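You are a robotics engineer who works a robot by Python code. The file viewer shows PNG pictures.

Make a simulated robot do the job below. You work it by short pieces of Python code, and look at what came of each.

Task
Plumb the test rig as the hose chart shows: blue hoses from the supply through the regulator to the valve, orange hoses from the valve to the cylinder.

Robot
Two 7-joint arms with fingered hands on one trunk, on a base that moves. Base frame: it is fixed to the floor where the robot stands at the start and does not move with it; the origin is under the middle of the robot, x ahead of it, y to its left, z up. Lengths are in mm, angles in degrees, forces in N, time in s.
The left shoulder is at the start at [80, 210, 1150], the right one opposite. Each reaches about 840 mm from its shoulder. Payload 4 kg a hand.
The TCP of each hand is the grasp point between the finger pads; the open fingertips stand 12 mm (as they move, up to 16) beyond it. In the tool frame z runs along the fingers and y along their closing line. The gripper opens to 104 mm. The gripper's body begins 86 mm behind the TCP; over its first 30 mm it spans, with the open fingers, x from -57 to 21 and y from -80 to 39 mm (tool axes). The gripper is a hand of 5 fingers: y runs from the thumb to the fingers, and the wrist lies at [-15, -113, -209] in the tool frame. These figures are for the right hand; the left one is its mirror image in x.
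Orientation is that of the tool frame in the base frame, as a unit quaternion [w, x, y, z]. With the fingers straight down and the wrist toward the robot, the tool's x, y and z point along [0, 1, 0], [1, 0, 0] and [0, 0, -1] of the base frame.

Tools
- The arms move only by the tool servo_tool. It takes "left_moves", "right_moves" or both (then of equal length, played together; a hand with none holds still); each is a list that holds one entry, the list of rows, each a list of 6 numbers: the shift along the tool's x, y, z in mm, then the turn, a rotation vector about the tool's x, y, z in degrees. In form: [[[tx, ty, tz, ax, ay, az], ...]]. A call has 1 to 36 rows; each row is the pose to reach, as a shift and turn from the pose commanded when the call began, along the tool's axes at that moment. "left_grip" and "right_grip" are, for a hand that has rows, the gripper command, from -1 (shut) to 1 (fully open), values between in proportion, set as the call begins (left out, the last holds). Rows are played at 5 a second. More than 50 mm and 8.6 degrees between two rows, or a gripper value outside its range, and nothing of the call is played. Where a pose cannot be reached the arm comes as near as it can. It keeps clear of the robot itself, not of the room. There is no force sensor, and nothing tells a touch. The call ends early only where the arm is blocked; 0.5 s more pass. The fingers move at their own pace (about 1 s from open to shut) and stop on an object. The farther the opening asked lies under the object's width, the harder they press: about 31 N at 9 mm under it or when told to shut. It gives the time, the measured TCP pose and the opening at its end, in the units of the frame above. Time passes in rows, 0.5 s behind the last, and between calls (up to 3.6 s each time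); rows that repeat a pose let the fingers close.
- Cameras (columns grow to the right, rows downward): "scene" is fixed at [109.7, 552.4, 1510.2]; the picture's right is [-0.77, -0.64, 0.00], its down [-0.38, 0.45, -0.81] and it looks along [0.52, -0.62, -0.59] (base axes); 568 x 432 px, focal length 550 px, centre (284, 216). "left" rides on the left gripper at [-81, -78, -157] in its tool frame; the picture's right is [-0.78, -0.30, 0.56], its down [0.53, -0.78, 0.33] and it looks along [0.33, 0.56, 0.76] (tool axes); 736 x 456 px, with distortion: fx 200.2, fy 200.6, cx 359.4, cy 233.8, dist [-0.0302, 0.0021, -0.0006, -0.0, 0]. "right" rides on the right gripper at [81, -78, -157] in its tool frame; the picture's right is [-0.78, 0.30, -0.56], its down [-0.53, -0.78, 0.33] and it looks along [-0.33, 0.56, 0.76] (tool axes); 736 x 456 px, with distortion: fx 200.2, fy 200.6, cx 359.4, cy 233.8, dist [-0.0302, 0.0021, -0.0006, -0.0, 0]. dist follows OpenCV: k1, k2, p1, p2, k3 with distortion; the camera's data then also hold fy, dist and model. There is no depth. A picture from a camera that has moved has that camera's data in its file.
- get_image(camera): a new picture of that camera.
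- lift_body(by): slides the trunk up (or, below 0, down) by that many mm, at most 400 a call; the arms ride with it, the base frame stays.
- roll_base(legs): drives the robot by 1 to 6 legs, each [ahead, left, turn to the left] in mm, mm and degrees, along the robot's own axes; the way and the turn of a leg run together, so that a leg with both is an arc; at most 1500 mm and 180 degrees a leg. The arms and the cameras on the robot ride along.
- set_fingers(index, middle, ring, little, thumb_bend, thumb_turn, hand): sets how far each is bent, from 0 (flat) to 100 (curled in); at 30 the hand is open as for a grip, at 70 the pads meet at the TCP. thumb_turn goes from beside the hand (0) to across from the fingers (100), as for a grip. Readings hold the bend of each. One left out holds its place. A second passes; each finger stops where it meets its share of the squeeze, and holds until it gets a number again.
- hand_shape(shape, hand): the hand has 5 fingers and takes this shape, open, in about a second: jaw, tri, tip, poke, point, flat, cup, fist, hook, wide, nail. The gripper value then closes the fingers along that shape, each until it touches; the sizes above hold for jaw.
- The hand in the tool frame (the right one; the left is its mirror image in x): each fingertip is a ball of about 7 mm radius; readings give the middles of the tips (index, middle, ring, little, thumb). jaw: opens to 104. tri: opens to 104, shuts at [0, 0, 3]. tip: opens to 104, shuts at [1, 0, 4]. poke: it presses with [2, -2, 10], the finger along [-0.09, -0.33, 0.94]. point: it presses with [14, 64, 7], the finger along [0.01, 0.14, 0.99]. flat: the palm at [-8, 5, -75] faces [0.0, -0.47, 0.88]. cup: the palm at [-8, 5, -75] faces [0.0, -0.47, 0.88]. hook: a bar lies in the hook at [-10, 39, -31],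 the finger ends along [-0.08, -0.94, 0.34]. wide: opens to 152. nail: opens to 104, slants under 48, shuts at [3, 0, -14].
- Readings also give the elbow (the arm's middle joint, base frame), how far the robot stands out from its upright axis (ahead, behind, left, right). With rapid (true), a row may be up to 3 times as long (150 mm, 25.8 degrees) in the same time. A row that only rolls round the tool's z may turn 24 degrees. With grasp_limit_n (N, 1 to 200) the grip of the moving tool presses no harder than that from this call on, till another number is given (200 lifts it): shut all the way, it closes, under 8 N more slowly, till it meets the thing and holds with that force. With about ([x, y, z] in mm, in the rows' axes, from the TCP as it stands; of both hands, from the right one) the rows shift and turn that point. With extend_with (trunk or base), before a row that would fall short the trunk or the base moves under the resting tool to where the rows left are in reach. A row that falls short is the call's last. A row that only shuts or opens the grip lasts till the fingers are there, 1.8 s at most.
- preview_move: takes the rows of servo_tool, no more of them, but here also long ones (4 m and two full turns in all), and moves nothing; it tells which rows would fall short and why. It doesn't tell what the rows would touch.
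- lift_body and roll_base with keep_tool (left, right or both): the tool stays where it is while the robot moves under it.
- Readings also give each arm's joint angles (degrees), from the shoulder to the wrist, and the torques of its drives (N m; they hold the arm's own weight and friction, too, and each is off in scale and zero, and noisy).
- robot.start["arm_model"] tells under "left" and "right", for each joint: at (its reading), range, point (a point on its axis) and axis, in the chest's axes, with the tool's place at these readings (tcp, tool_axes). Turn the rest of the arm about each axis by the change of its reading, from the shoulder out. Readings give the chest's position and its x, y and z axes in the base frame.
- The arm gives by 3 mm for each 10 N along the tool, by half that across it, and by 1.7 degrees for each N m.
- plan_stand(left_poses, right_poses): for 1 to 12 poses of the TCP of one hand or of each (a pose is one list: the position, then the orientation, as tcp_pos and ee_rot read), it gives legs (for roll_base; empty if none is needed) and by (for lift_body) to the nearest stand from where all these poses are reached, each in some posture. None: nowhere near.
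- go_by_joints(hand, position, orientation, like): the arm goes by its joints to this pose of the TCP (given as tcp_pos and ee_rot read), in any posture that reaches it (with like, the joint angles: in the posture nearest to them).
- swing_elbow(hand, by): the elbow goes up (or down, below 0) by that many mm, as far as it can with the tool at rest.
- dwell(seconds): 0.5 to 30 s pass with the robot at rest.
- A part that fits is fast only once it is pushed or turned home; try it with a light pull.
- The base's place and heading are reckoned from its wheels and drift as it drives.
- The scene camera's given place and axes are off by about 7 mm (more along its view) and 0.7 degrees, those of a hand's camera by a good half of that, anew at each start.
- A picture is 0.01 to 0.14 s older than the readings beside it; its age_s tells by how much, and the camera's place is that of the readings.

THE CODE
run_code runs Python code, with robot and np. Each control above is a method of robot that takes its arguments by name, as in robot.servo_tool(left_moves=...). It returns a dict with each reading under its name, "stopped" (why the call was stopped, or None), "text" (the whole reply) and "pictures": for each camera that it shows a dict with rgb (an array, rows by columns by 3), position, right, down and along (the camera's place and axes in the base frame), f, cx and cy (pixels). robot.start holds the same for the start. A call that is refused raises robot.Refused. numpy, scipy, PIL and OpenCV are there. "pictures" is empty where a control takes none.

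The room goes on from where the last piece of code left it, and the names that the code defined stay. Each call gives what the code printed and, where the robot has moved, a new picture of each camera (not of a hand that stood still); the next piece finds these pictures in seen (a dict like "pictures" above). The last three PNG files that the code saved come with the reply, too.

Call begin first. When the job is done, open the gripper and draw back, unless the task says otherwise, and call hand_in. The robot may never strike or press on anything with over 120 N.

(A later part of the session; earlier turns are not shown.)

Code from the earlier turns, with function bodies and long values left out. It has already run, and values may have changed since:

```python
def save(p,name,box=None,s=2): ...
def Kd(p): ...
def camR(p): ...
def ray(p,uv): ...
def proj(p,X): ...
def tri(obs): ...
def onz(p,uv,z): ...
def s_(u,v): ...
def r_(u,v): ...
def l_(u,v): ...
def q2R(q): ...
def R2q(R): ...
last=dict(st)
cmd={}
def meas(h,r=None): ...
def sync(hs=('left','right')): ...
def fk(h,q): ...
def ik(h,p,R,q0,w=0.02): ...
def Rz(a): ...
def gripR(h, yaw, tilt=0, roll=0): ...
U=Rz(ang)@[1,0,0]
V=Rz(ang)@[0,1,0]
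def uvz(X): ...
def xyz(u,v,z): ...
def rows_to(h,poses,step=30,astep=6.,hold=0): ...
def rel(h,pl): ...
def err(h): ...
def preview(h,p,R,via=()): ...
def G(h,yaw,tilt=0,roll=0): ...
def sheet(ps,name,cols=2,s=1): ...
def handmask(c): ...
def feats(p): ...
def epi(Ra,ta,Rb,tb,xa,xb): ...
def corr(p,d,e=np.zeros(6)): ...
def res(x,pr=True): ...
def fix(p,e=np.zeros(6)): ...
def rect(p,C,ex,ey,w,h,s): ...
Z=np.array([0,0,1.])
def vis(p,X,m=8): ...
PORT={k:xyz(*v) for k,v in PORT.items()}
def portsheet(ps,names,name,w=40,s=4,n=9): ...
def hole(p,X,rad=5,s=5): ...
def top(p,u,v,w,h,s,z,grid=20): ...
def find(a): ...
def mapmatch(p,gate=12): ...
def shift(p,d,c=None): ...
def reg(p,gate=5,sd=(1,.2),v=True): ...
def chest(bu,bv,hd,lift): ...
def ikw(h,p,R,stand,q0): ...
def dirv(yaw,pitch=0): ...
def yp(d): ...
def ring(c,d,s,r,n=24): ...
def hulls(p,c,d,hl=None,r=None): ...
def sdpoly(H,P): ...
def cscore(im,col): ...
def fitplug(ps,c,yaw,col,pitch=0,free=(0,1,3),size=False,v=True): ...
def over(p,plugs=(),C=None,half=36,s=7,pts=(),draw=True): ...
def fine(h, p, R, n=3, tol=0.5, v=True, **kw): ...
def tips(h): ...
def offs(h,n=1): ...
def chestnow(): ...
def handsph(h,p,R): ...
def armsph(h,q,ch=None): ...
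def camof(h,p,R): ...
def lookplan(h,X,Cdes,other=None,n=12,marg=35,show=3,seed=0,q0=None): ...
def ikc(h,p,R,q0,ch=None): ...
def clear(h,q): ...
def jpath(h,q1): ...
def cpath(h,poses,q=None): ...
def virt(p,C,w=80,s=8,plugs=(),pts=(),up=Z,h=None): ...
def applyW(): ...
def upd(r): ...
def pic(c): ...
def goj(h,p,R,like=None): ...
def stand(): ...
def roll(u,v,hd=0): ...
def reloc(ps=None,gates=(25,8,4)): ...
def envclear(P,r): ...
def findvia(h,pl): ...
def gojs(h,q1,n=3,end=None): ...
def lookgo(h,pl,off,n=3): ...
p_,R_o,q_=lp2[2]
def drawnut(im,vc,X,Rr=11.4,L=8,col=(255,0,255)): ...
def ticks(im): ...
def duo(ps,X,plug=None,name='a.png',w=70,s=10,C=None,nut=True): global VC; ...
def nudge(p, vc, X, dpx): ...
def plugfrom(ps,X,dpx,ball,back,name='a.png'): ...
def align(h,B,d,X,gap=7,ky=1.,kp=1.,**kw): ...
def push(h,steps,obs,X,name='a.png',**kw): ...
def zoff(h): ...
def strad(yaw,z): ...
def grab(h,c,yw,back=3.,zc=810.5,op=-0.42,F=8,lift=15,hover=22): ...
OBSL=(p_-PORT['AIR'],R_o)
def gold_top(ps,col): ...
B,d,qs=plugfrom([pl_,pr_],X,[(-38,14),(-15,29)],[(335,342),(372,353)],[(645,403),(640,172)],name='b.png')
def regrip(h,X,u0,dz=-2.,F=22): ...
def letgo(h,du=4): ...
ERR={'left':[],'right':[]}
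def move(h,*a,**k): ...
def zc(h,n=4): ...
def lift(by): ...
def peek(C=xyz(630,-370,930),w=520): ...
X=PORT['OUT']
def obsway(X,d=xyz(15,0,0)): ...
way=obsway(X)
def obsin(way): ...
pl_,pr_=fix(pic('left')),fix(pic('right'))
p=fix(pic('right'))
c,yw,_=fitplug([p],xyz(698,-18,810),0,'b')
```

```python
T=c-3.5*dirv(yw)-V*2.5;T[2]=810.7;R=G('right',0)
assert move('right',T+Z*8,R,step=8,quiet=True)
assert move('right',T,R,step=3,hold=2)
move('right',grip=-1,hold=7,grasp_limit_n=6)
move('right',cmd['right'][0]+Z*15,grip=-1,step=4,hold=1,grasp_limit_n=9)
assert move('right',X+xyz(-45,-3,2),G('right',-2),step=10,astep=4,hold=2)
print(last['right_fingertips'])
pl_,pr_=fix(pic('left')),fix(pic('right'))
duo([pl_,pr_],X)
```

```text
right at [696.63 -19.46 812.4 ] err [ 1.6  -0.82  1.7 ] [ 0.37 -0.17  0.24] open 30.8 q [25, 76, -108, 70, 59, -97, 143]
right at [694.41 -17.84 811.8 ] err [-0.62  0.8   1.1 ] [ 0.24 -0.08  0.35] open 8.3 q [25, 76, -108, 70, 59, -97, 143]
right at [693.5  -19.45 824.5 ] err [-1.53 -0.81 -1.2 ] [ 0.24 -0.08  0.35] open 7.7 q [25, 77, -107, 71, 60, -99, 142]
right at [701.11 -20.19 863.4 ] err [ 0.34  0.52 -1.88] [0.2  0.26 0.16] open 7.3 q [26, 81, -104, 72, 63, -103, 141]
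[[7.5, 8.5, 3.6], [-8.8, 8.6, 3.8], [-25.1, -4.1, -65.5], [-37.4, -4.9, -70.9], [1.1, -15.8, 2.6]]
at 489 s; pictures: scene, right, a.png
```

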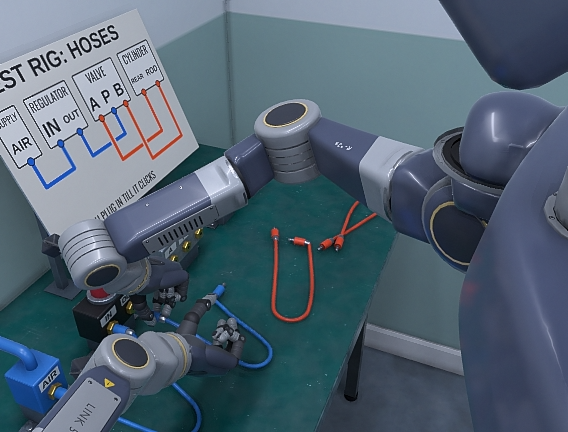

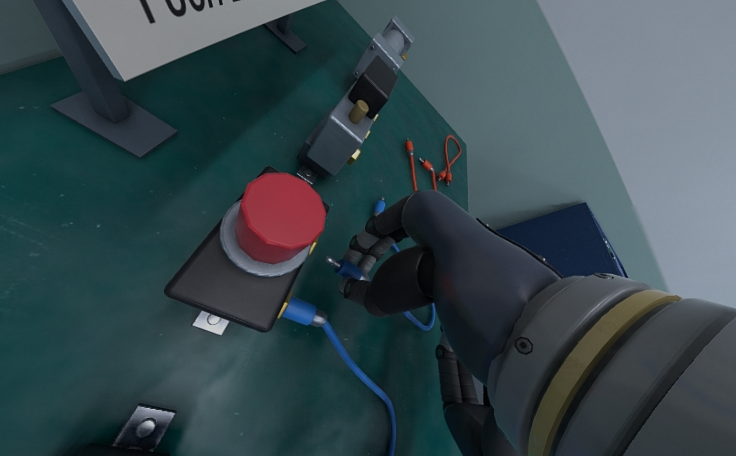

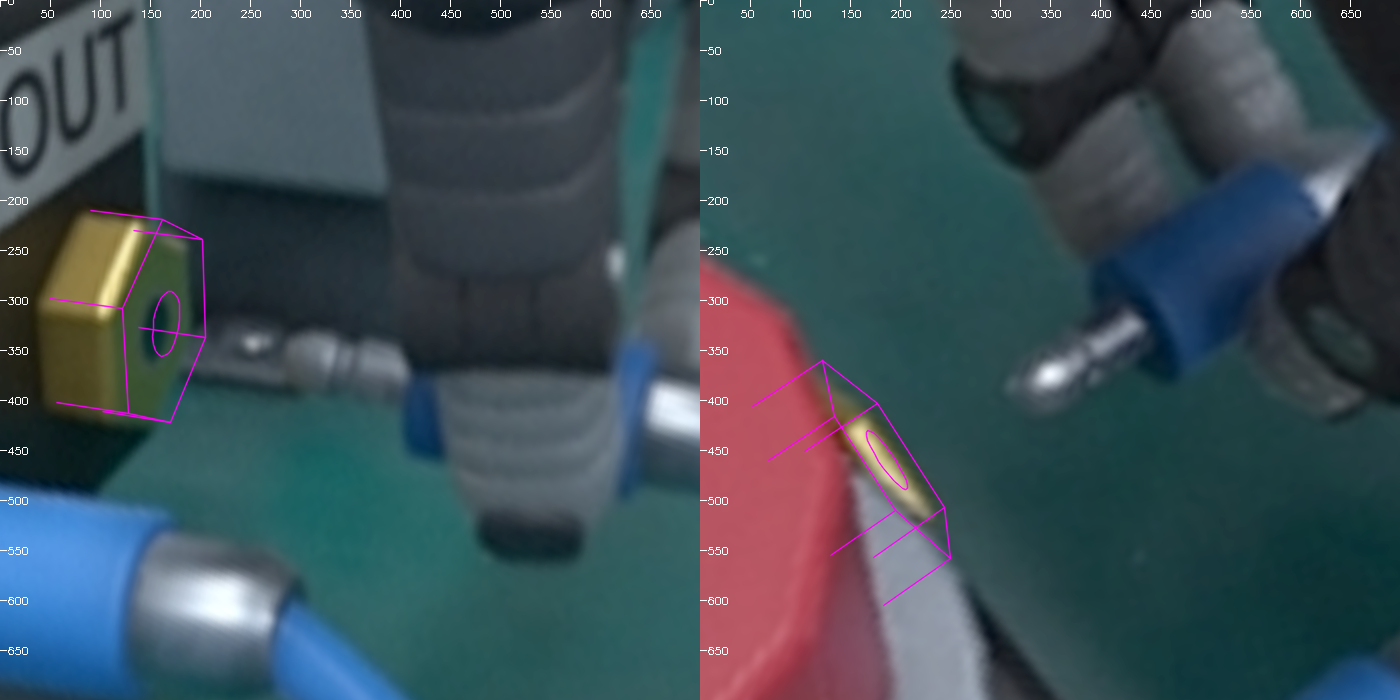

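```python
def approach(dpx,ball,back,kp=.4,F=12):
    global B,d,qs,DL,DR
    B,d,qs=plugfrom([pl_,pr_],X,dpx,ball,back,name='b.png')
    align('right',B,d,X,gap=7,kp=kp,grip=-1,grasp_limit_n=F)
    DL=qs[0]['position']-pl_['position'];DR=qs[1]['position']-pr_['position']
    look2(7)
def look2(gap,name='a.png'):
    pl2,pr2=fix(pic('left')),fix(pic('right'))
    pl2['position']=pl2['position']+DL;pr2['position']=pr2['position']+DR
    duo([pl2,pr2],X,(X-U*(gap+22.3),0,0),name)
approach([(-10,5),(0,3)],[(316,361),(349,378)],[(630,421),(604,222)])
```

```text
ball-port [-18.25   2.19  -0.06] resid [-0.78  0.48  0.24 -0.88] yaw -2.2 pitch 1.5
right at [712.28 -22.64 863.9 ] err [ 0.06  1.29 -1.72] [ 0.19  0.11 -0.11] open 6.9 q [25, 81, -104, 69, 62, -102, 138]
at 490 s; pictures: scene, right, b.png, a.png
```

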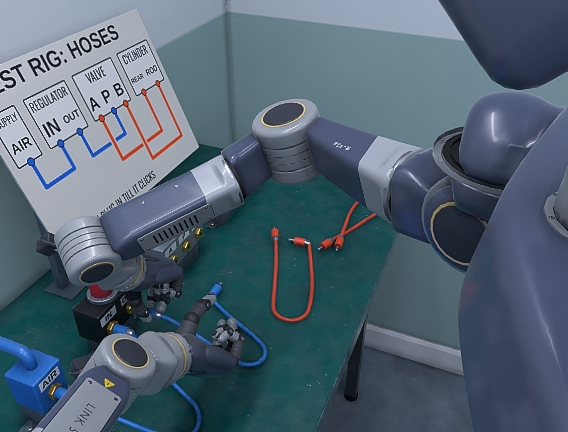

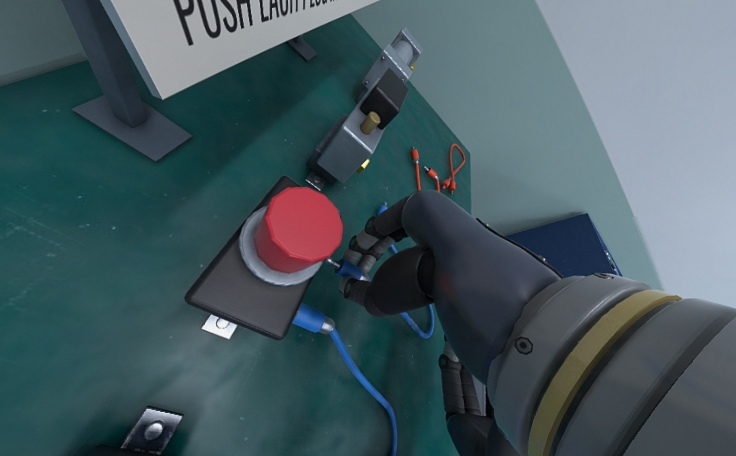

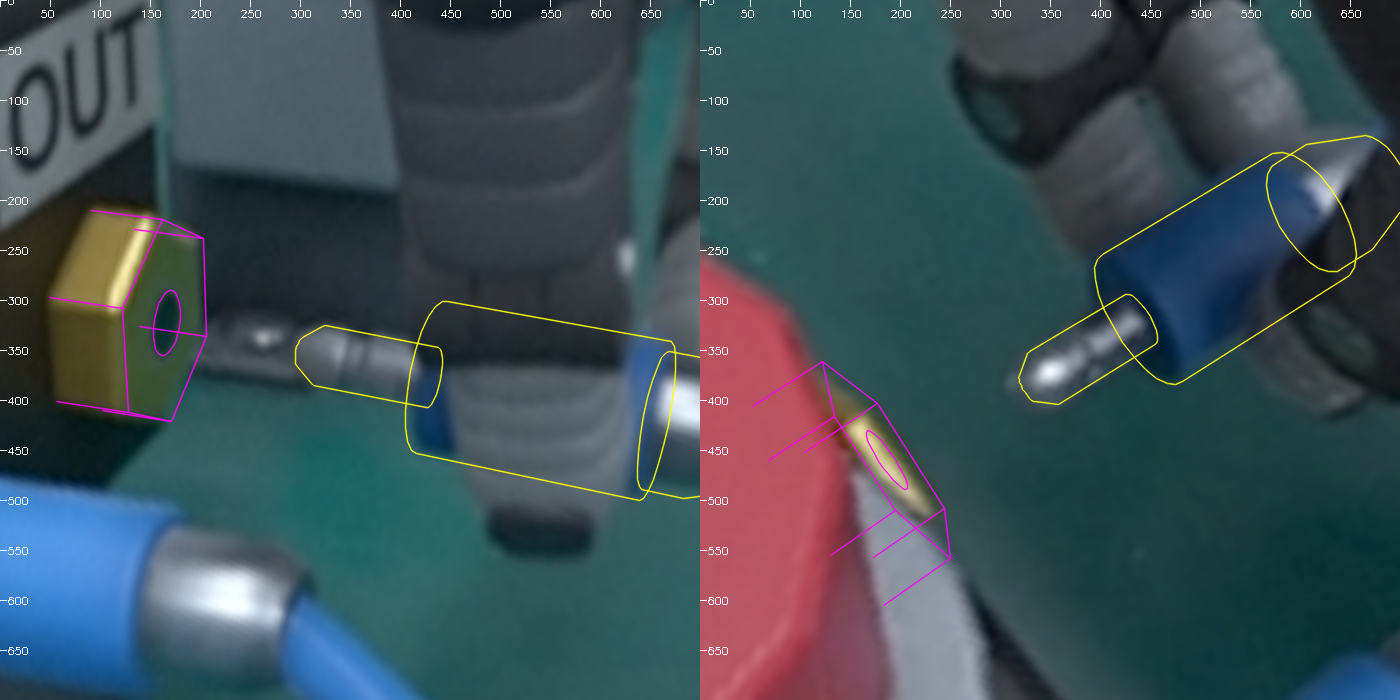

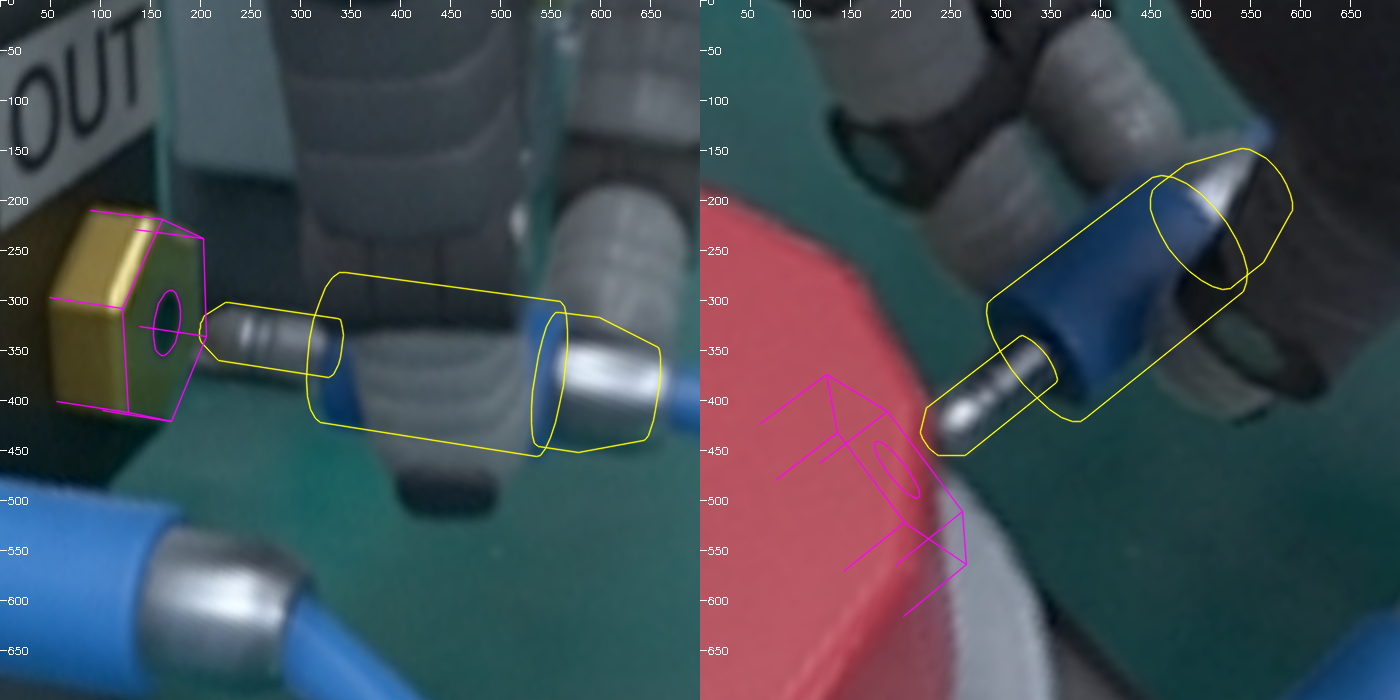

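```python
move('right',grip=-1,hold=1,grasp_limit_n=14,quiet=True)
push('right',[7,4,4,3],'left',X)
```

```text
[719.23 -23.93 865.62] err [-2.07  0.13 -1.72] [0.14 0.45 0.36] open 7.6 [-0.22, 15.43, 2.31, 0.75, -0.71, -1.03, 0.15]
[723.23 -23.93 865.62] err [-1.42 -0.03 -1.12] [0.01 0.54 0.23] open 7.6 [-0.64, 15.73, 2.51, 0.45, -1.11, -0.21, 0.36]
[727.23 -23.93 865.62] err [-3.97 -1.1  -0.72] [-0.09  0.41  0.12] open 7.0 [-1.06, 16.15, 3.57, -0.37, -1.59, 0.67, 0.35]
[730.23 -23.93 865.62] err [-5.55 -0.91 -1.92] [-0.01  0.65  0.23] open 7.0 [-1.81, 18.59, 3.46, -0.68, -2.0, 1.15, 0.39]
at 495 s; pictures: scene, right, a.png
```

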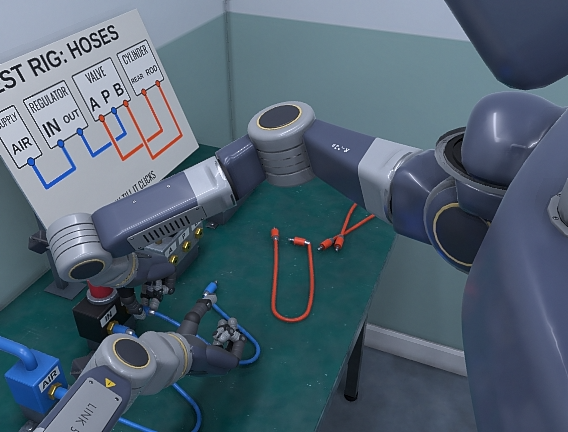

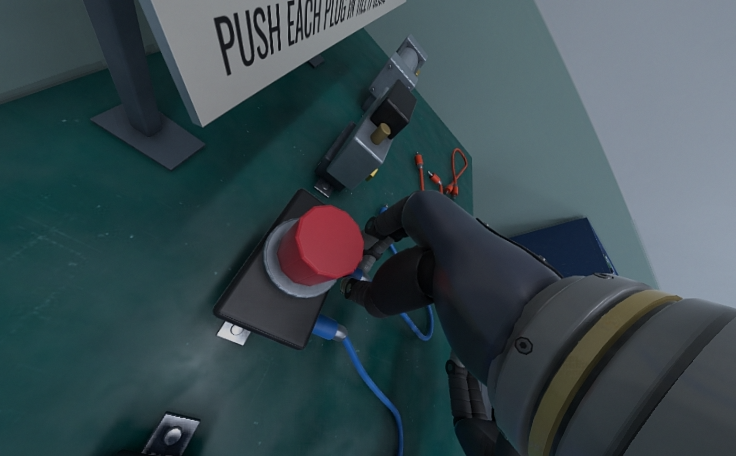

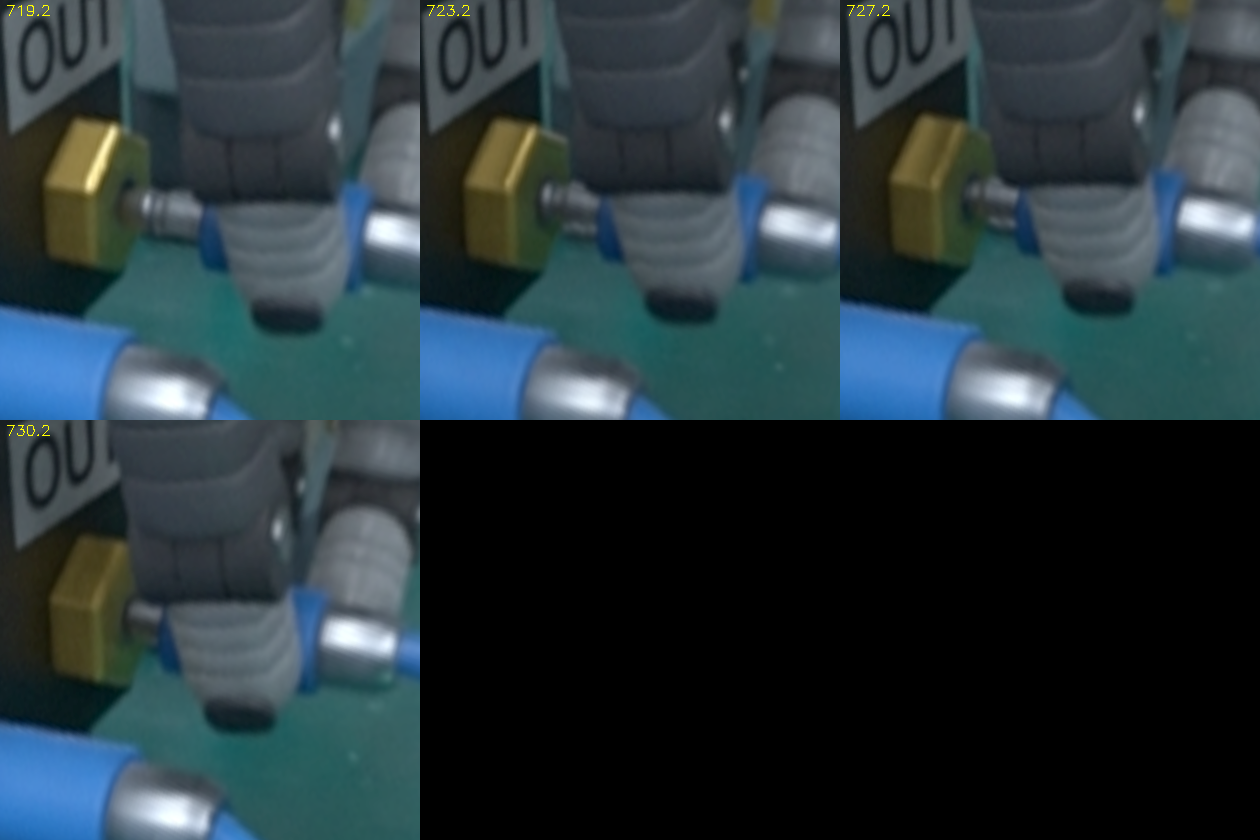

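```python
move('right',grip=-1,hold=1,grasp_limit_n=18,quiet=True)
push('right',[2,2,2],'left',X)
```

```text
[732.23 -23.93 865.62] err [-6.28  0.17 -2.32] [-0.03  0.77  0.23] open 7.1 [-1.05, 18.36, 3.79, -0.93, -2.28, 1.59, 0.44]
[734.23 -23.93 865.62] err [-6.51  0.16 -1.42] [-0.16  0.86  0.  ] open 6.5 [-1.7, 19.24, 4.12, -1.74, -2.87, 2.75, 0.5]
[736.23 -23.93 865.62] err [-7.21  0.29 -0.92] [-0.2   1.09  0.12] open 6.4 [-1.44, 20.37, 3.59, -1.92, -3.2, 3.13, 0.54]
at 498 s; pictures: scene, right, a.png
```

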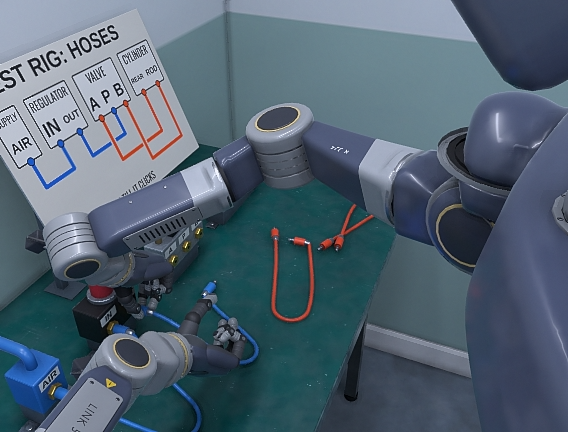

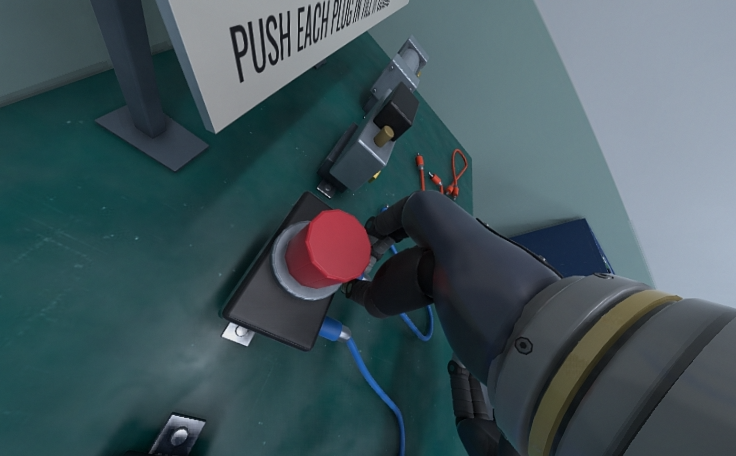

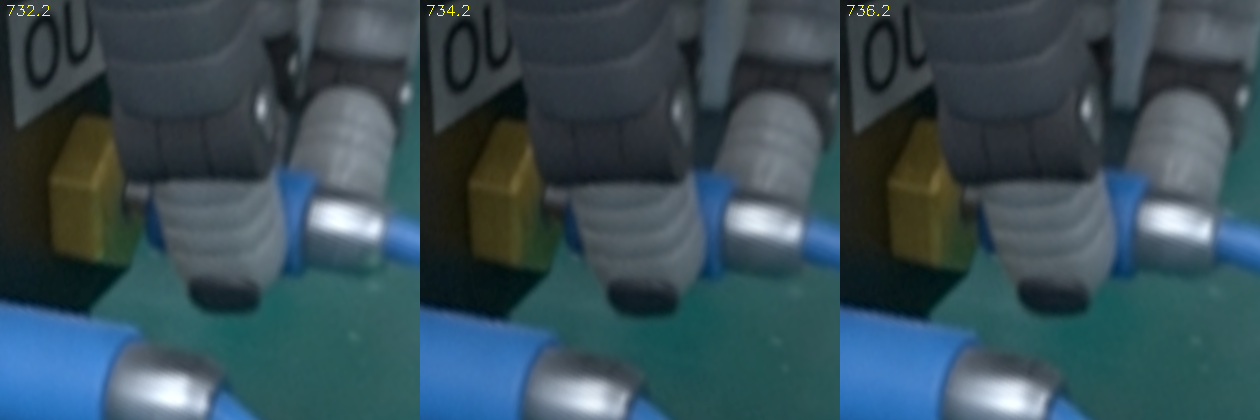

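```python
move('right',cmd['right'][0]-U*5,step=3,hold=1)
regrip('right',X,719.5,dz=-3)
push('right',[3,3,3,2,2],'left',X)
```

```text
right at [729.42 -23.35 864.6 ] err [-1.81  0.58 -1.02] [0.01 0.54 0.12] open 6.7 q [22, 82, -104, 64, 63, -100, 134]
right at [720.07 -25.22 861.  ] err [ 0.57 -1.28 -1.62] [-0.09  0.41  0.12] open 3.8 q [24, 82, -105, 67, 63, -101, 136]
[[9.7, 6.2, 3.9], [-5.8, 4.8, 3.4], [-25.0, -5.5, -64.8], [-37.3, -5.5, -69.7], [-1.2, -15.9, 2.4]] [-0.69, 15.94, 3.07, 0.02, -1.22, -0.44, 0.28]
[722.5  -23.93 862.62] err [-2.58  0.96 -2.02] [0.14 0.45 0.36] open 3.7 [-0.21, 17.67, 3.53, -1.23, -1.89, 0.25, 0.35]
[725.5  -23.93 862.62] err [-4.29  0.04 -1.42] [-0.03  0.77  0.47] open 3.4 [-0.25, 19.39, 3.72, -1.65, -2.73, 1.42, 0.54]
[728.5  -23.93 862.62] err [-4.37  0.72 -1.92] [-0.05  0.88  0.47] open 3.4 [-0.33, 19.64, 3.69, -1.4, -2.71, 1.29, 0.53]
[730.5  -23.93 862.62] err [-6.05  0.73 -2.22] [-0.18  0.98  0.59] open 3.4 [-0.59, 20.08, 3.76, -2.26, -3.2, 2.41, 0.61]
[732.5  -23.93 862.62] err [-8.06 -1.36 -2.72] [-0.27  0.84 -0.11] open 2.1 [-2.34, 21.08, 4.81, -1.67, -3.13, 3.0, 0.52]
at 507 s; pictures: scene, right, a.png
```

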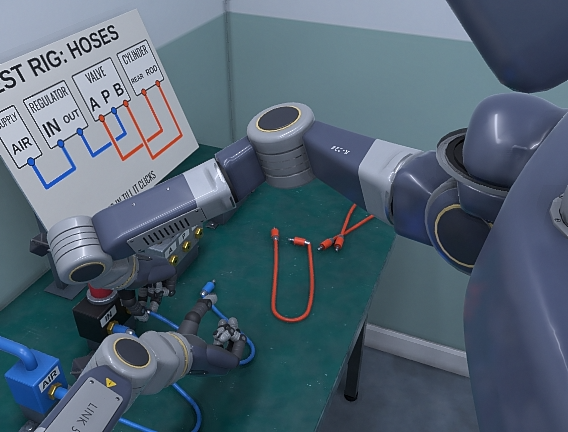

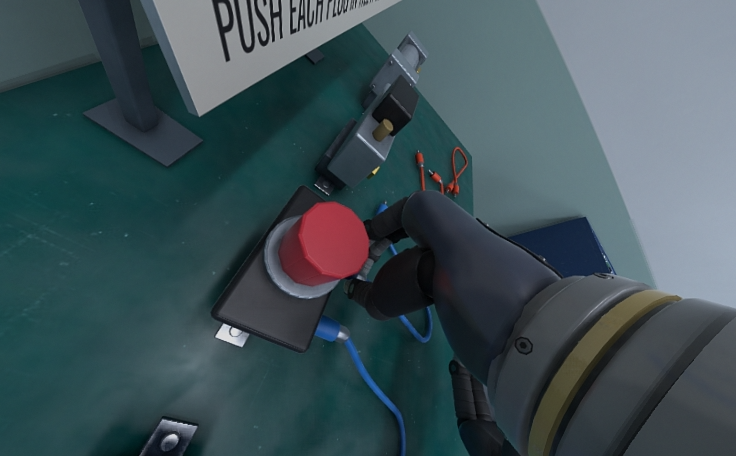

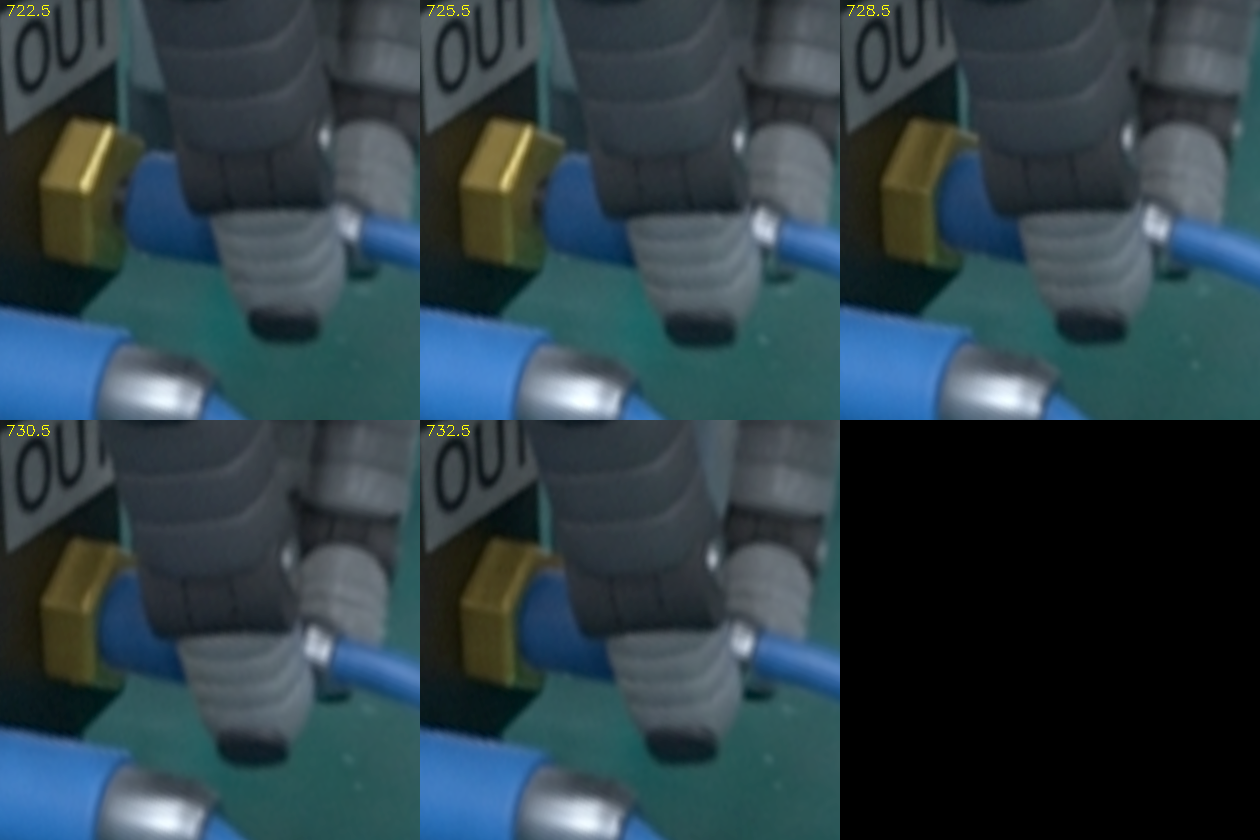

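```python
push('right',[-9,-3,-2],'left',X)
letgo('right')
def seated(name='b.png'):
    ql=fix(pic('left'));ql['position']=ql['position']+DL;duo([ql],X,(X-U*12,0,0),name)
seated()
def obsout(way):
    for w in way[1::-1]:
        assert move('left',*w,step=35,quiet=True)
obsout(way)
assert move('right',xyz(650,-110,900),G('right',10),grip=-0.42,step=25,hold=2)
p=reg(fix(pic('right')),gate=8,sd=(2,.3));save(top(p,630,-100,300,280,3,810),'c.png',s=1)
```

```text
[723.5  -23.93 862.62] err [ 1.39 -0.55 -1.82] [0.16 0.33 0.47] open 2.1 [1.03, 16.21, 2.36, 1.18, -0.7, -2.08, 0.25]
[720.5  -23.93 862.62] err [ 2.93  0.83 -1.12] [0.19 0.11 0.23] open 2.1 [0.7, 12.91, 1.82, 2.99, 0.32, -2.86, 0.01]
[718.5  -23.93 862.62] err [ 0.66 -0.49 -0.42] [0.08 0.09 0.12] open 0.7 [0.38, 13.72, 2.61, 2.32, 0.0, -2.25, 0.09]
right at [701.27 -23.79 897.  ] err [-1.23  0.14 -0.62] [0.19 0.11 0.12] open 28.0 q [27, 85, -102, 75, 64, -106, 138]
right at [ 649.4  -108.89  898.6 ] err [-0.6   1.11 -1.4 ] [-0.17  0.2  -0.08] open 31.0 q [48, 89, -107, 96, 59, -98, 132]
reg right 19 inl 10 [0.55 0.65 0.99] [-0.24  0.32 -0.2 ]
at 520 s; pictures: scene, right, left, a.png, b.png, c.png
```

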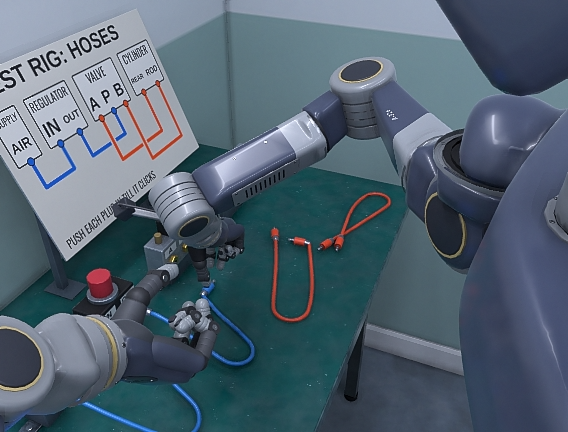

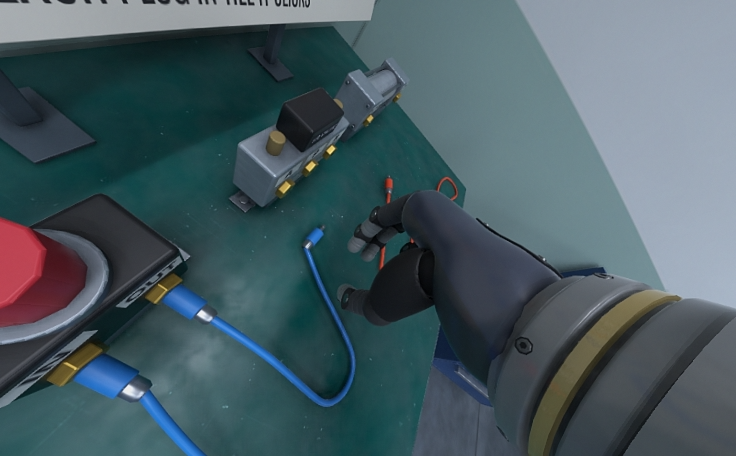

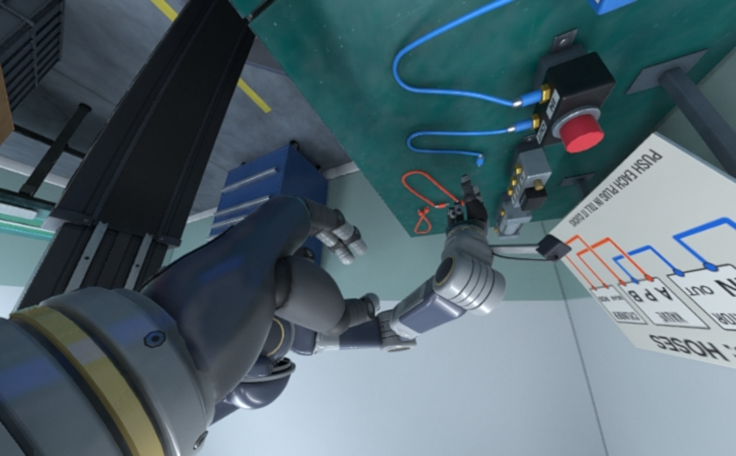

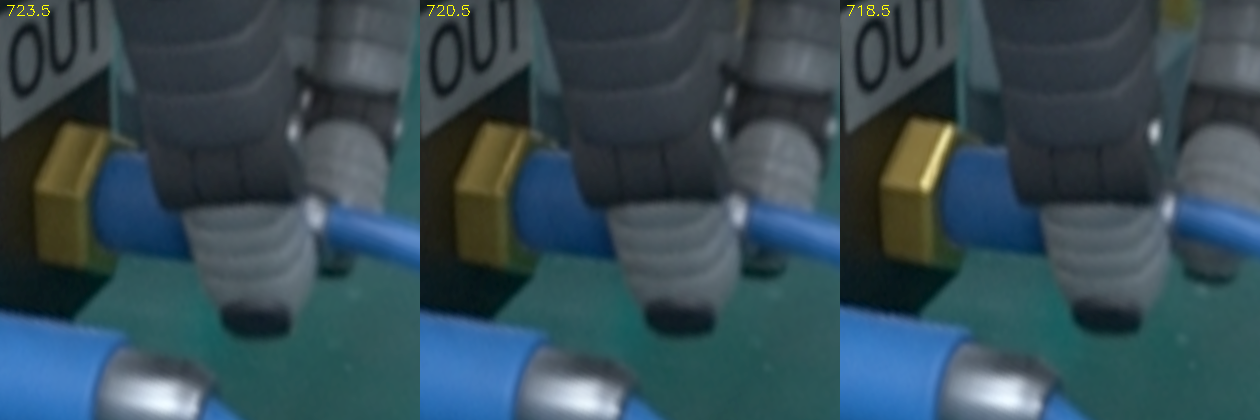

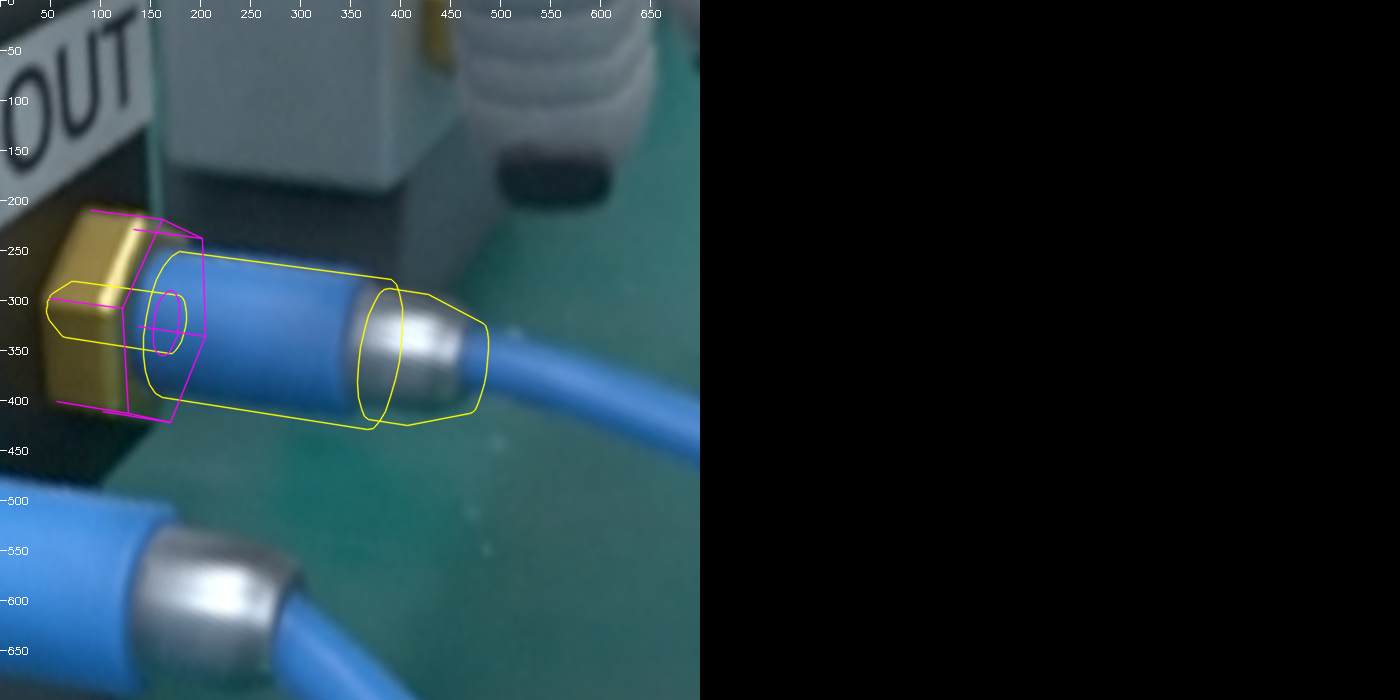

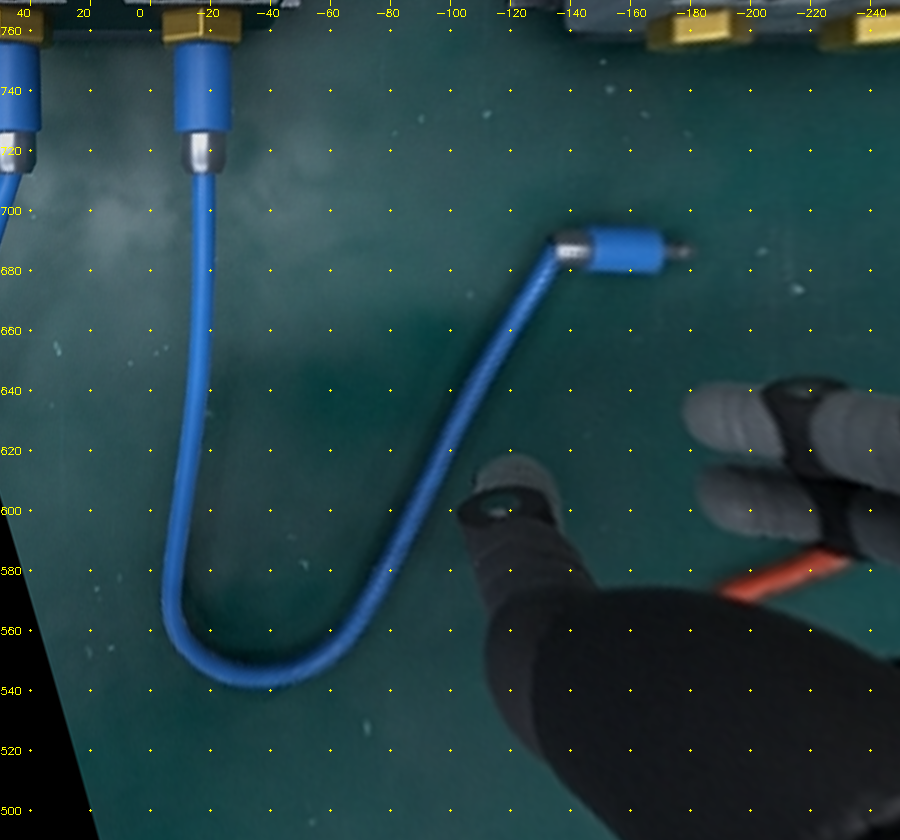

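```python
upd(robot.hand_shape(shape='poke',hand='right'));print(last['right_fingertips'],last['right_bend'])
Rp=G('right',10)
def pk(u,v,z):return xyz(u,v,z)-Rp@np.array([2.,0,0])
assert move('right',pk(706,-141,860),Rp,step=20,hold=2);print(last['right_fingertips'])
assert move('right',pk(706,-141,830),Rp,step=10,hold=1)
zt=813.0-np.mean([e[2] for e in ERR['right'][-2:]]);print(zt)
assert move('right',pk(706,-141,zt),Rp,step=5,hold=1)
assert move('right',pk(672,-139,zt),Rp,step=5,hold=1)
assert move('right',pk(650,-150,870),Rp,via=[(pk(676,-139,zt+3),Rp),(pk(676,-139,835),Rp)],step=12,hold=2)
p=fix(pic('right'));save(top(p,660,-140,160,160,5,810),'c.png',s=1)
```

```text
[[0.9, 7.0, 4.6], [-9.2, -3.4, -41.7], [-25.3, -7.5, -48.6], [-38.4, -8.1, -56.3], [9.4, -0.6, -38.1]] [65.0, 90.0, 92.0, 92.0, 100.0, 95.0]
right at [ 705.45 -139.4   858.3 ] err [ 1.42  1.95 -1.7 ] [-0.05  0.22 -0.08] open 0.0 q [44, 85, -110, 79, 56, -89, 123]
[[2.5, 0.2, 2.9], [-9.1, -3.9, -47.4], [-25.1, -7.2, -54.8], [-38.4, -8.2, -62.2], [5.4, -2.9, -40.6]]
right at [ 706.11 -139.29  828.4 ] err [ 2.08  2.06 -1.6 ] [-0.17  0.2  -0.08] open 0.0 q [43, 81, -112, 76, 54, -86, 124]
814.6500000000001
right at [ 705.24 -140.8   812.9 ] err [ 1.21  0.55 -1.75] [-0.17  0.2  -0.08] open 0.0 q [43, 79, -113, 74, 52, -84, 125]
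right at [ 670.43 -139.42  813.7 ] err [ 0.4  -0.07 -0.95] [-0.17  0.2  -0.19] open 0.0 q [47, 80, -115, 83, 51, -86, 130]
right at [ 649.51 -149.47  867.6 ] err [ 1.48  0.87 -2.4 ] [-0.05  0.22 -0.08] open 0.0 q [53, 87, -111, 93, 55, -91, 128]
at 529 s; pictures: scene, right, c.png
```

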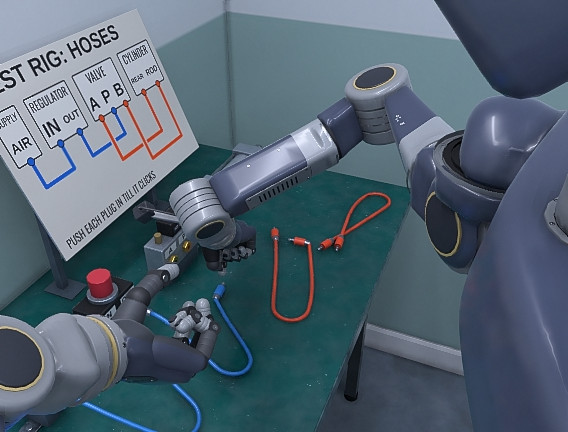

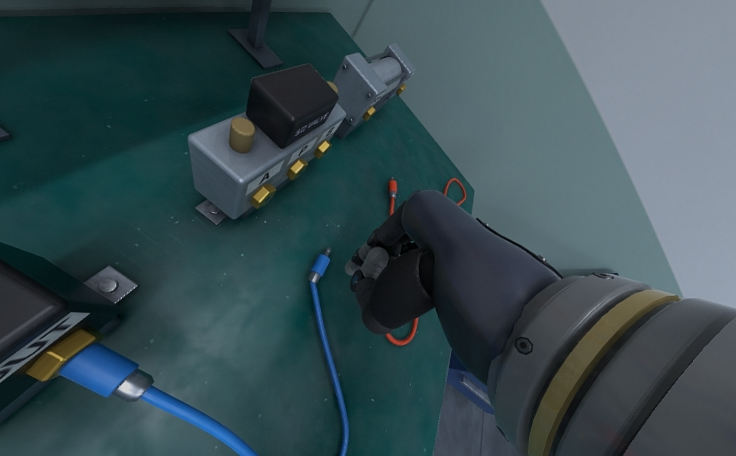

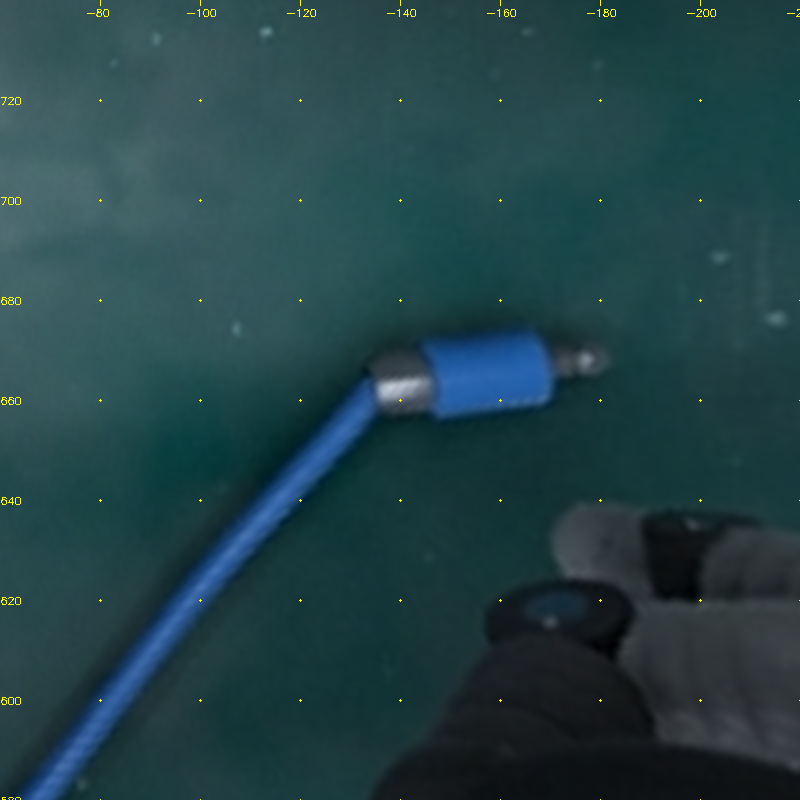

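```python
J=xyz(663.5,-137,0)
def arc(a,z,r=38):
    q=uvz(J+dirv(a)*r);return pk(q[0],q[1],z),Rp
assert move('right',*arc(-112,840),step=15,hold=1)
assert move('right',*arc(-112,zt),step=6,hold=1)
assert move('right',*arc(-22,zt),via=[arc(a,zt) for a in range(-102,-22,10)],step=5,hold=1)
assert move('right',pk(660,-170,870),Rp,via=[arc(-30,zt+2),arc(-30,840)],step=12,hold=2)
p=fix(pic('right'));save(top(p,670,-140,160,160,5,810),'c.png',s=1)
```

```text
right at [ 647.83 -172.9   836.5 ] err [ 0.53 -0.32 -3.5 ] [-0.05  0.22 -0.08] open 0.0 q [55, 83, -115, 89, 50, -86, 127]
right at [ 646.23 -171.26  812.  ] err [-1.06  1.32 -2.65] [-0.17  0.2  -0.08] open 0.0 q [54, 81, -118, 88, 49, -84, 129]
right at [ 697.41 -151.07  812.  ] err [ 0.65  0.52 -2.65] [-0.05  0.22 -0.08] open 0.0 q [45, 80, -114, 76, 52, -84, 125]
right at [ 657.82 -169.24  868.1 ] err [-0.21  1.1  -1.9 ] [-0.17  0.2  -0.08] open 0.0 q [54, 86, -112, 90, 54, -89, 125]
at 538 s; pictures: scene, right, c.png
```

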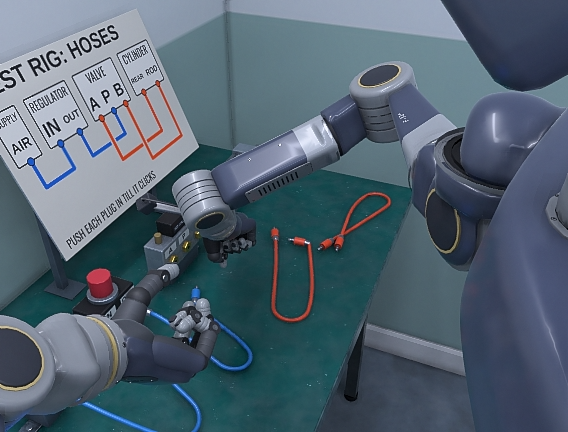

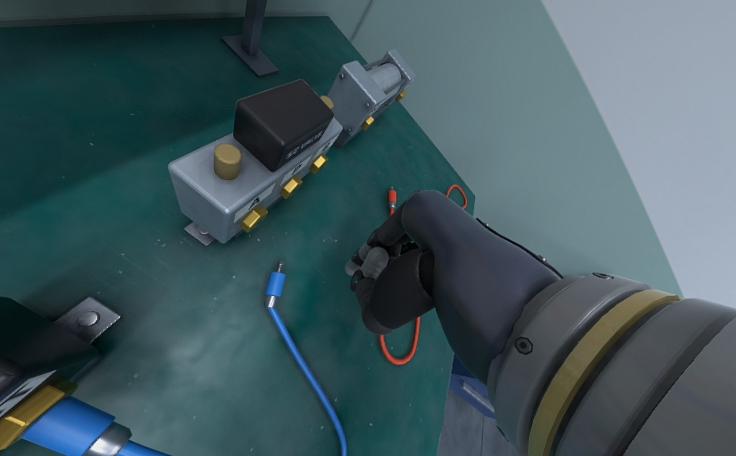

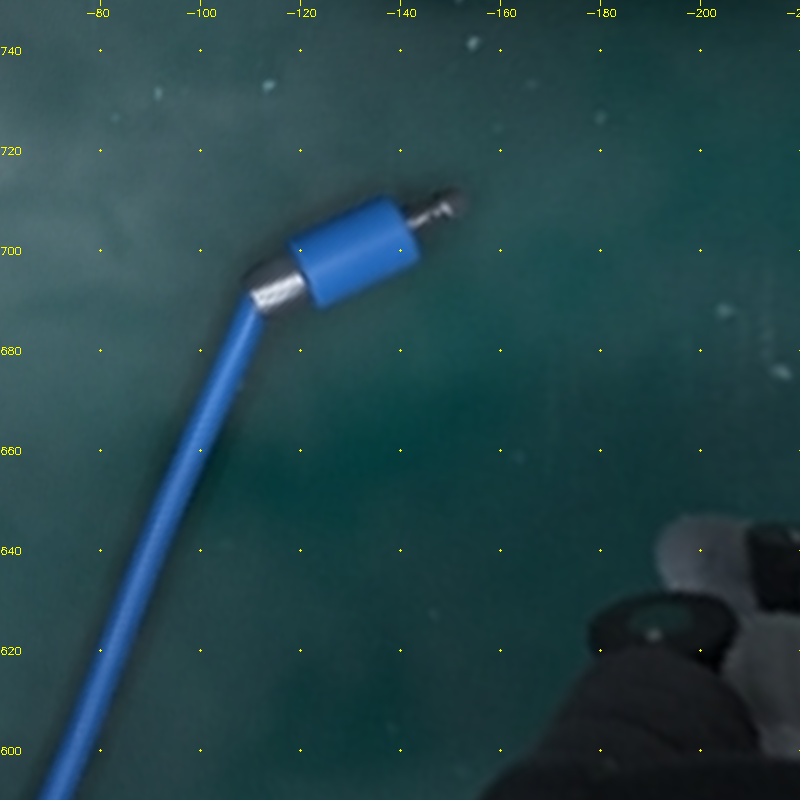

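```python
Rp=G('right',15)
assert move('right',pk(716,-118,840),Rp,via=[(pk(700,-125,865),Rp)],step=15,hold=1)
assert move('right',pk(716,-118,zt),Rp,step=6,hold=1)
assert move('right',pk(668,-135,zt),Rp,step=5,hold=1)
assert move('right',pk(650,-170,870),Rp,via=[(pk(672,-134,zt+3),Rp),(pk(672,-134,840),Rp)],step=12,hold=1)
upd(robot.hand_shape(shape='tri',hand='right'))
move('right',grip=-0.35,hold=5)
p=fix(pic('right'));save(top(p,670,-140,160,160,5,810),'c.png',s=1)
for y in(-30,-45,-60):preview('right',xyz(660,-150,830),G('right',y))
```

```text
right at [ 713.41 -116.31  836.8 ] err [-0.66  2.2  -3.2 ] [ 0.01  0.36 -0.21] open 0.0 q [41, 83, -112, 77, 55, -85, 123]
right at [ 714.89 -117.6   814.2 ] err [ 0.83  0.92 -0.45] [ 0.16  0.28 -0.21] open 0.0 q [40, 80, -114, 75, 52, -83, 123]
right at [ 665.59 -136.8   814.4 ] err [-0.48 -1.28 -0.25] [ 0.05  0.25 -0.21] open 0.0 q [49, 81, -117, 87, 50, -84, 128]
right at [ 648.31 -170.95  867.4 ] err [ 0.25 -0.44 -2.6 ] [0.12 0.39 0.01] open 0.0 q [57, 88, -113, 94, 53, -85, 122]
right at [ 648.31 -170.95  867.6 ] err [ 0.25 -0.44 -2.4 ] [ 0.12  0.39 -0.1 ] open 34.2 q [57, 88, -113, 94, 53, -85, 122]
every row is in reach
right fingertips at the last pose, as now bent (base frame): [[673.0, 29.0, 824.0], [656.0, 33.0, 824.0], [647.0, 67.0, 883.0], [637.0, 70.0, 890.0], [676.0, 77.0, 825.0]]
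every row is in reach
right fingertips at the last pose, as now bent (base frame): [[667.0, 29.0, 824.0], [651.0, 37.0, 824.0], [651.0, 72.0, 883.0], [642.0, 78.0, 890.0], [681.0, 75.0, 825.0]]
every row is in reach
right fingertips at the last pose, as now bent (base frame): [[660.0, 30.0, 824.0], [647.0, 43.0, 824.0], [657.0, 76.0, 883.0], [649.0, 84.0, 890.0], [686.0, 72.0, 825.0]]
at 550 s; pictures: scene, right, c.png
```

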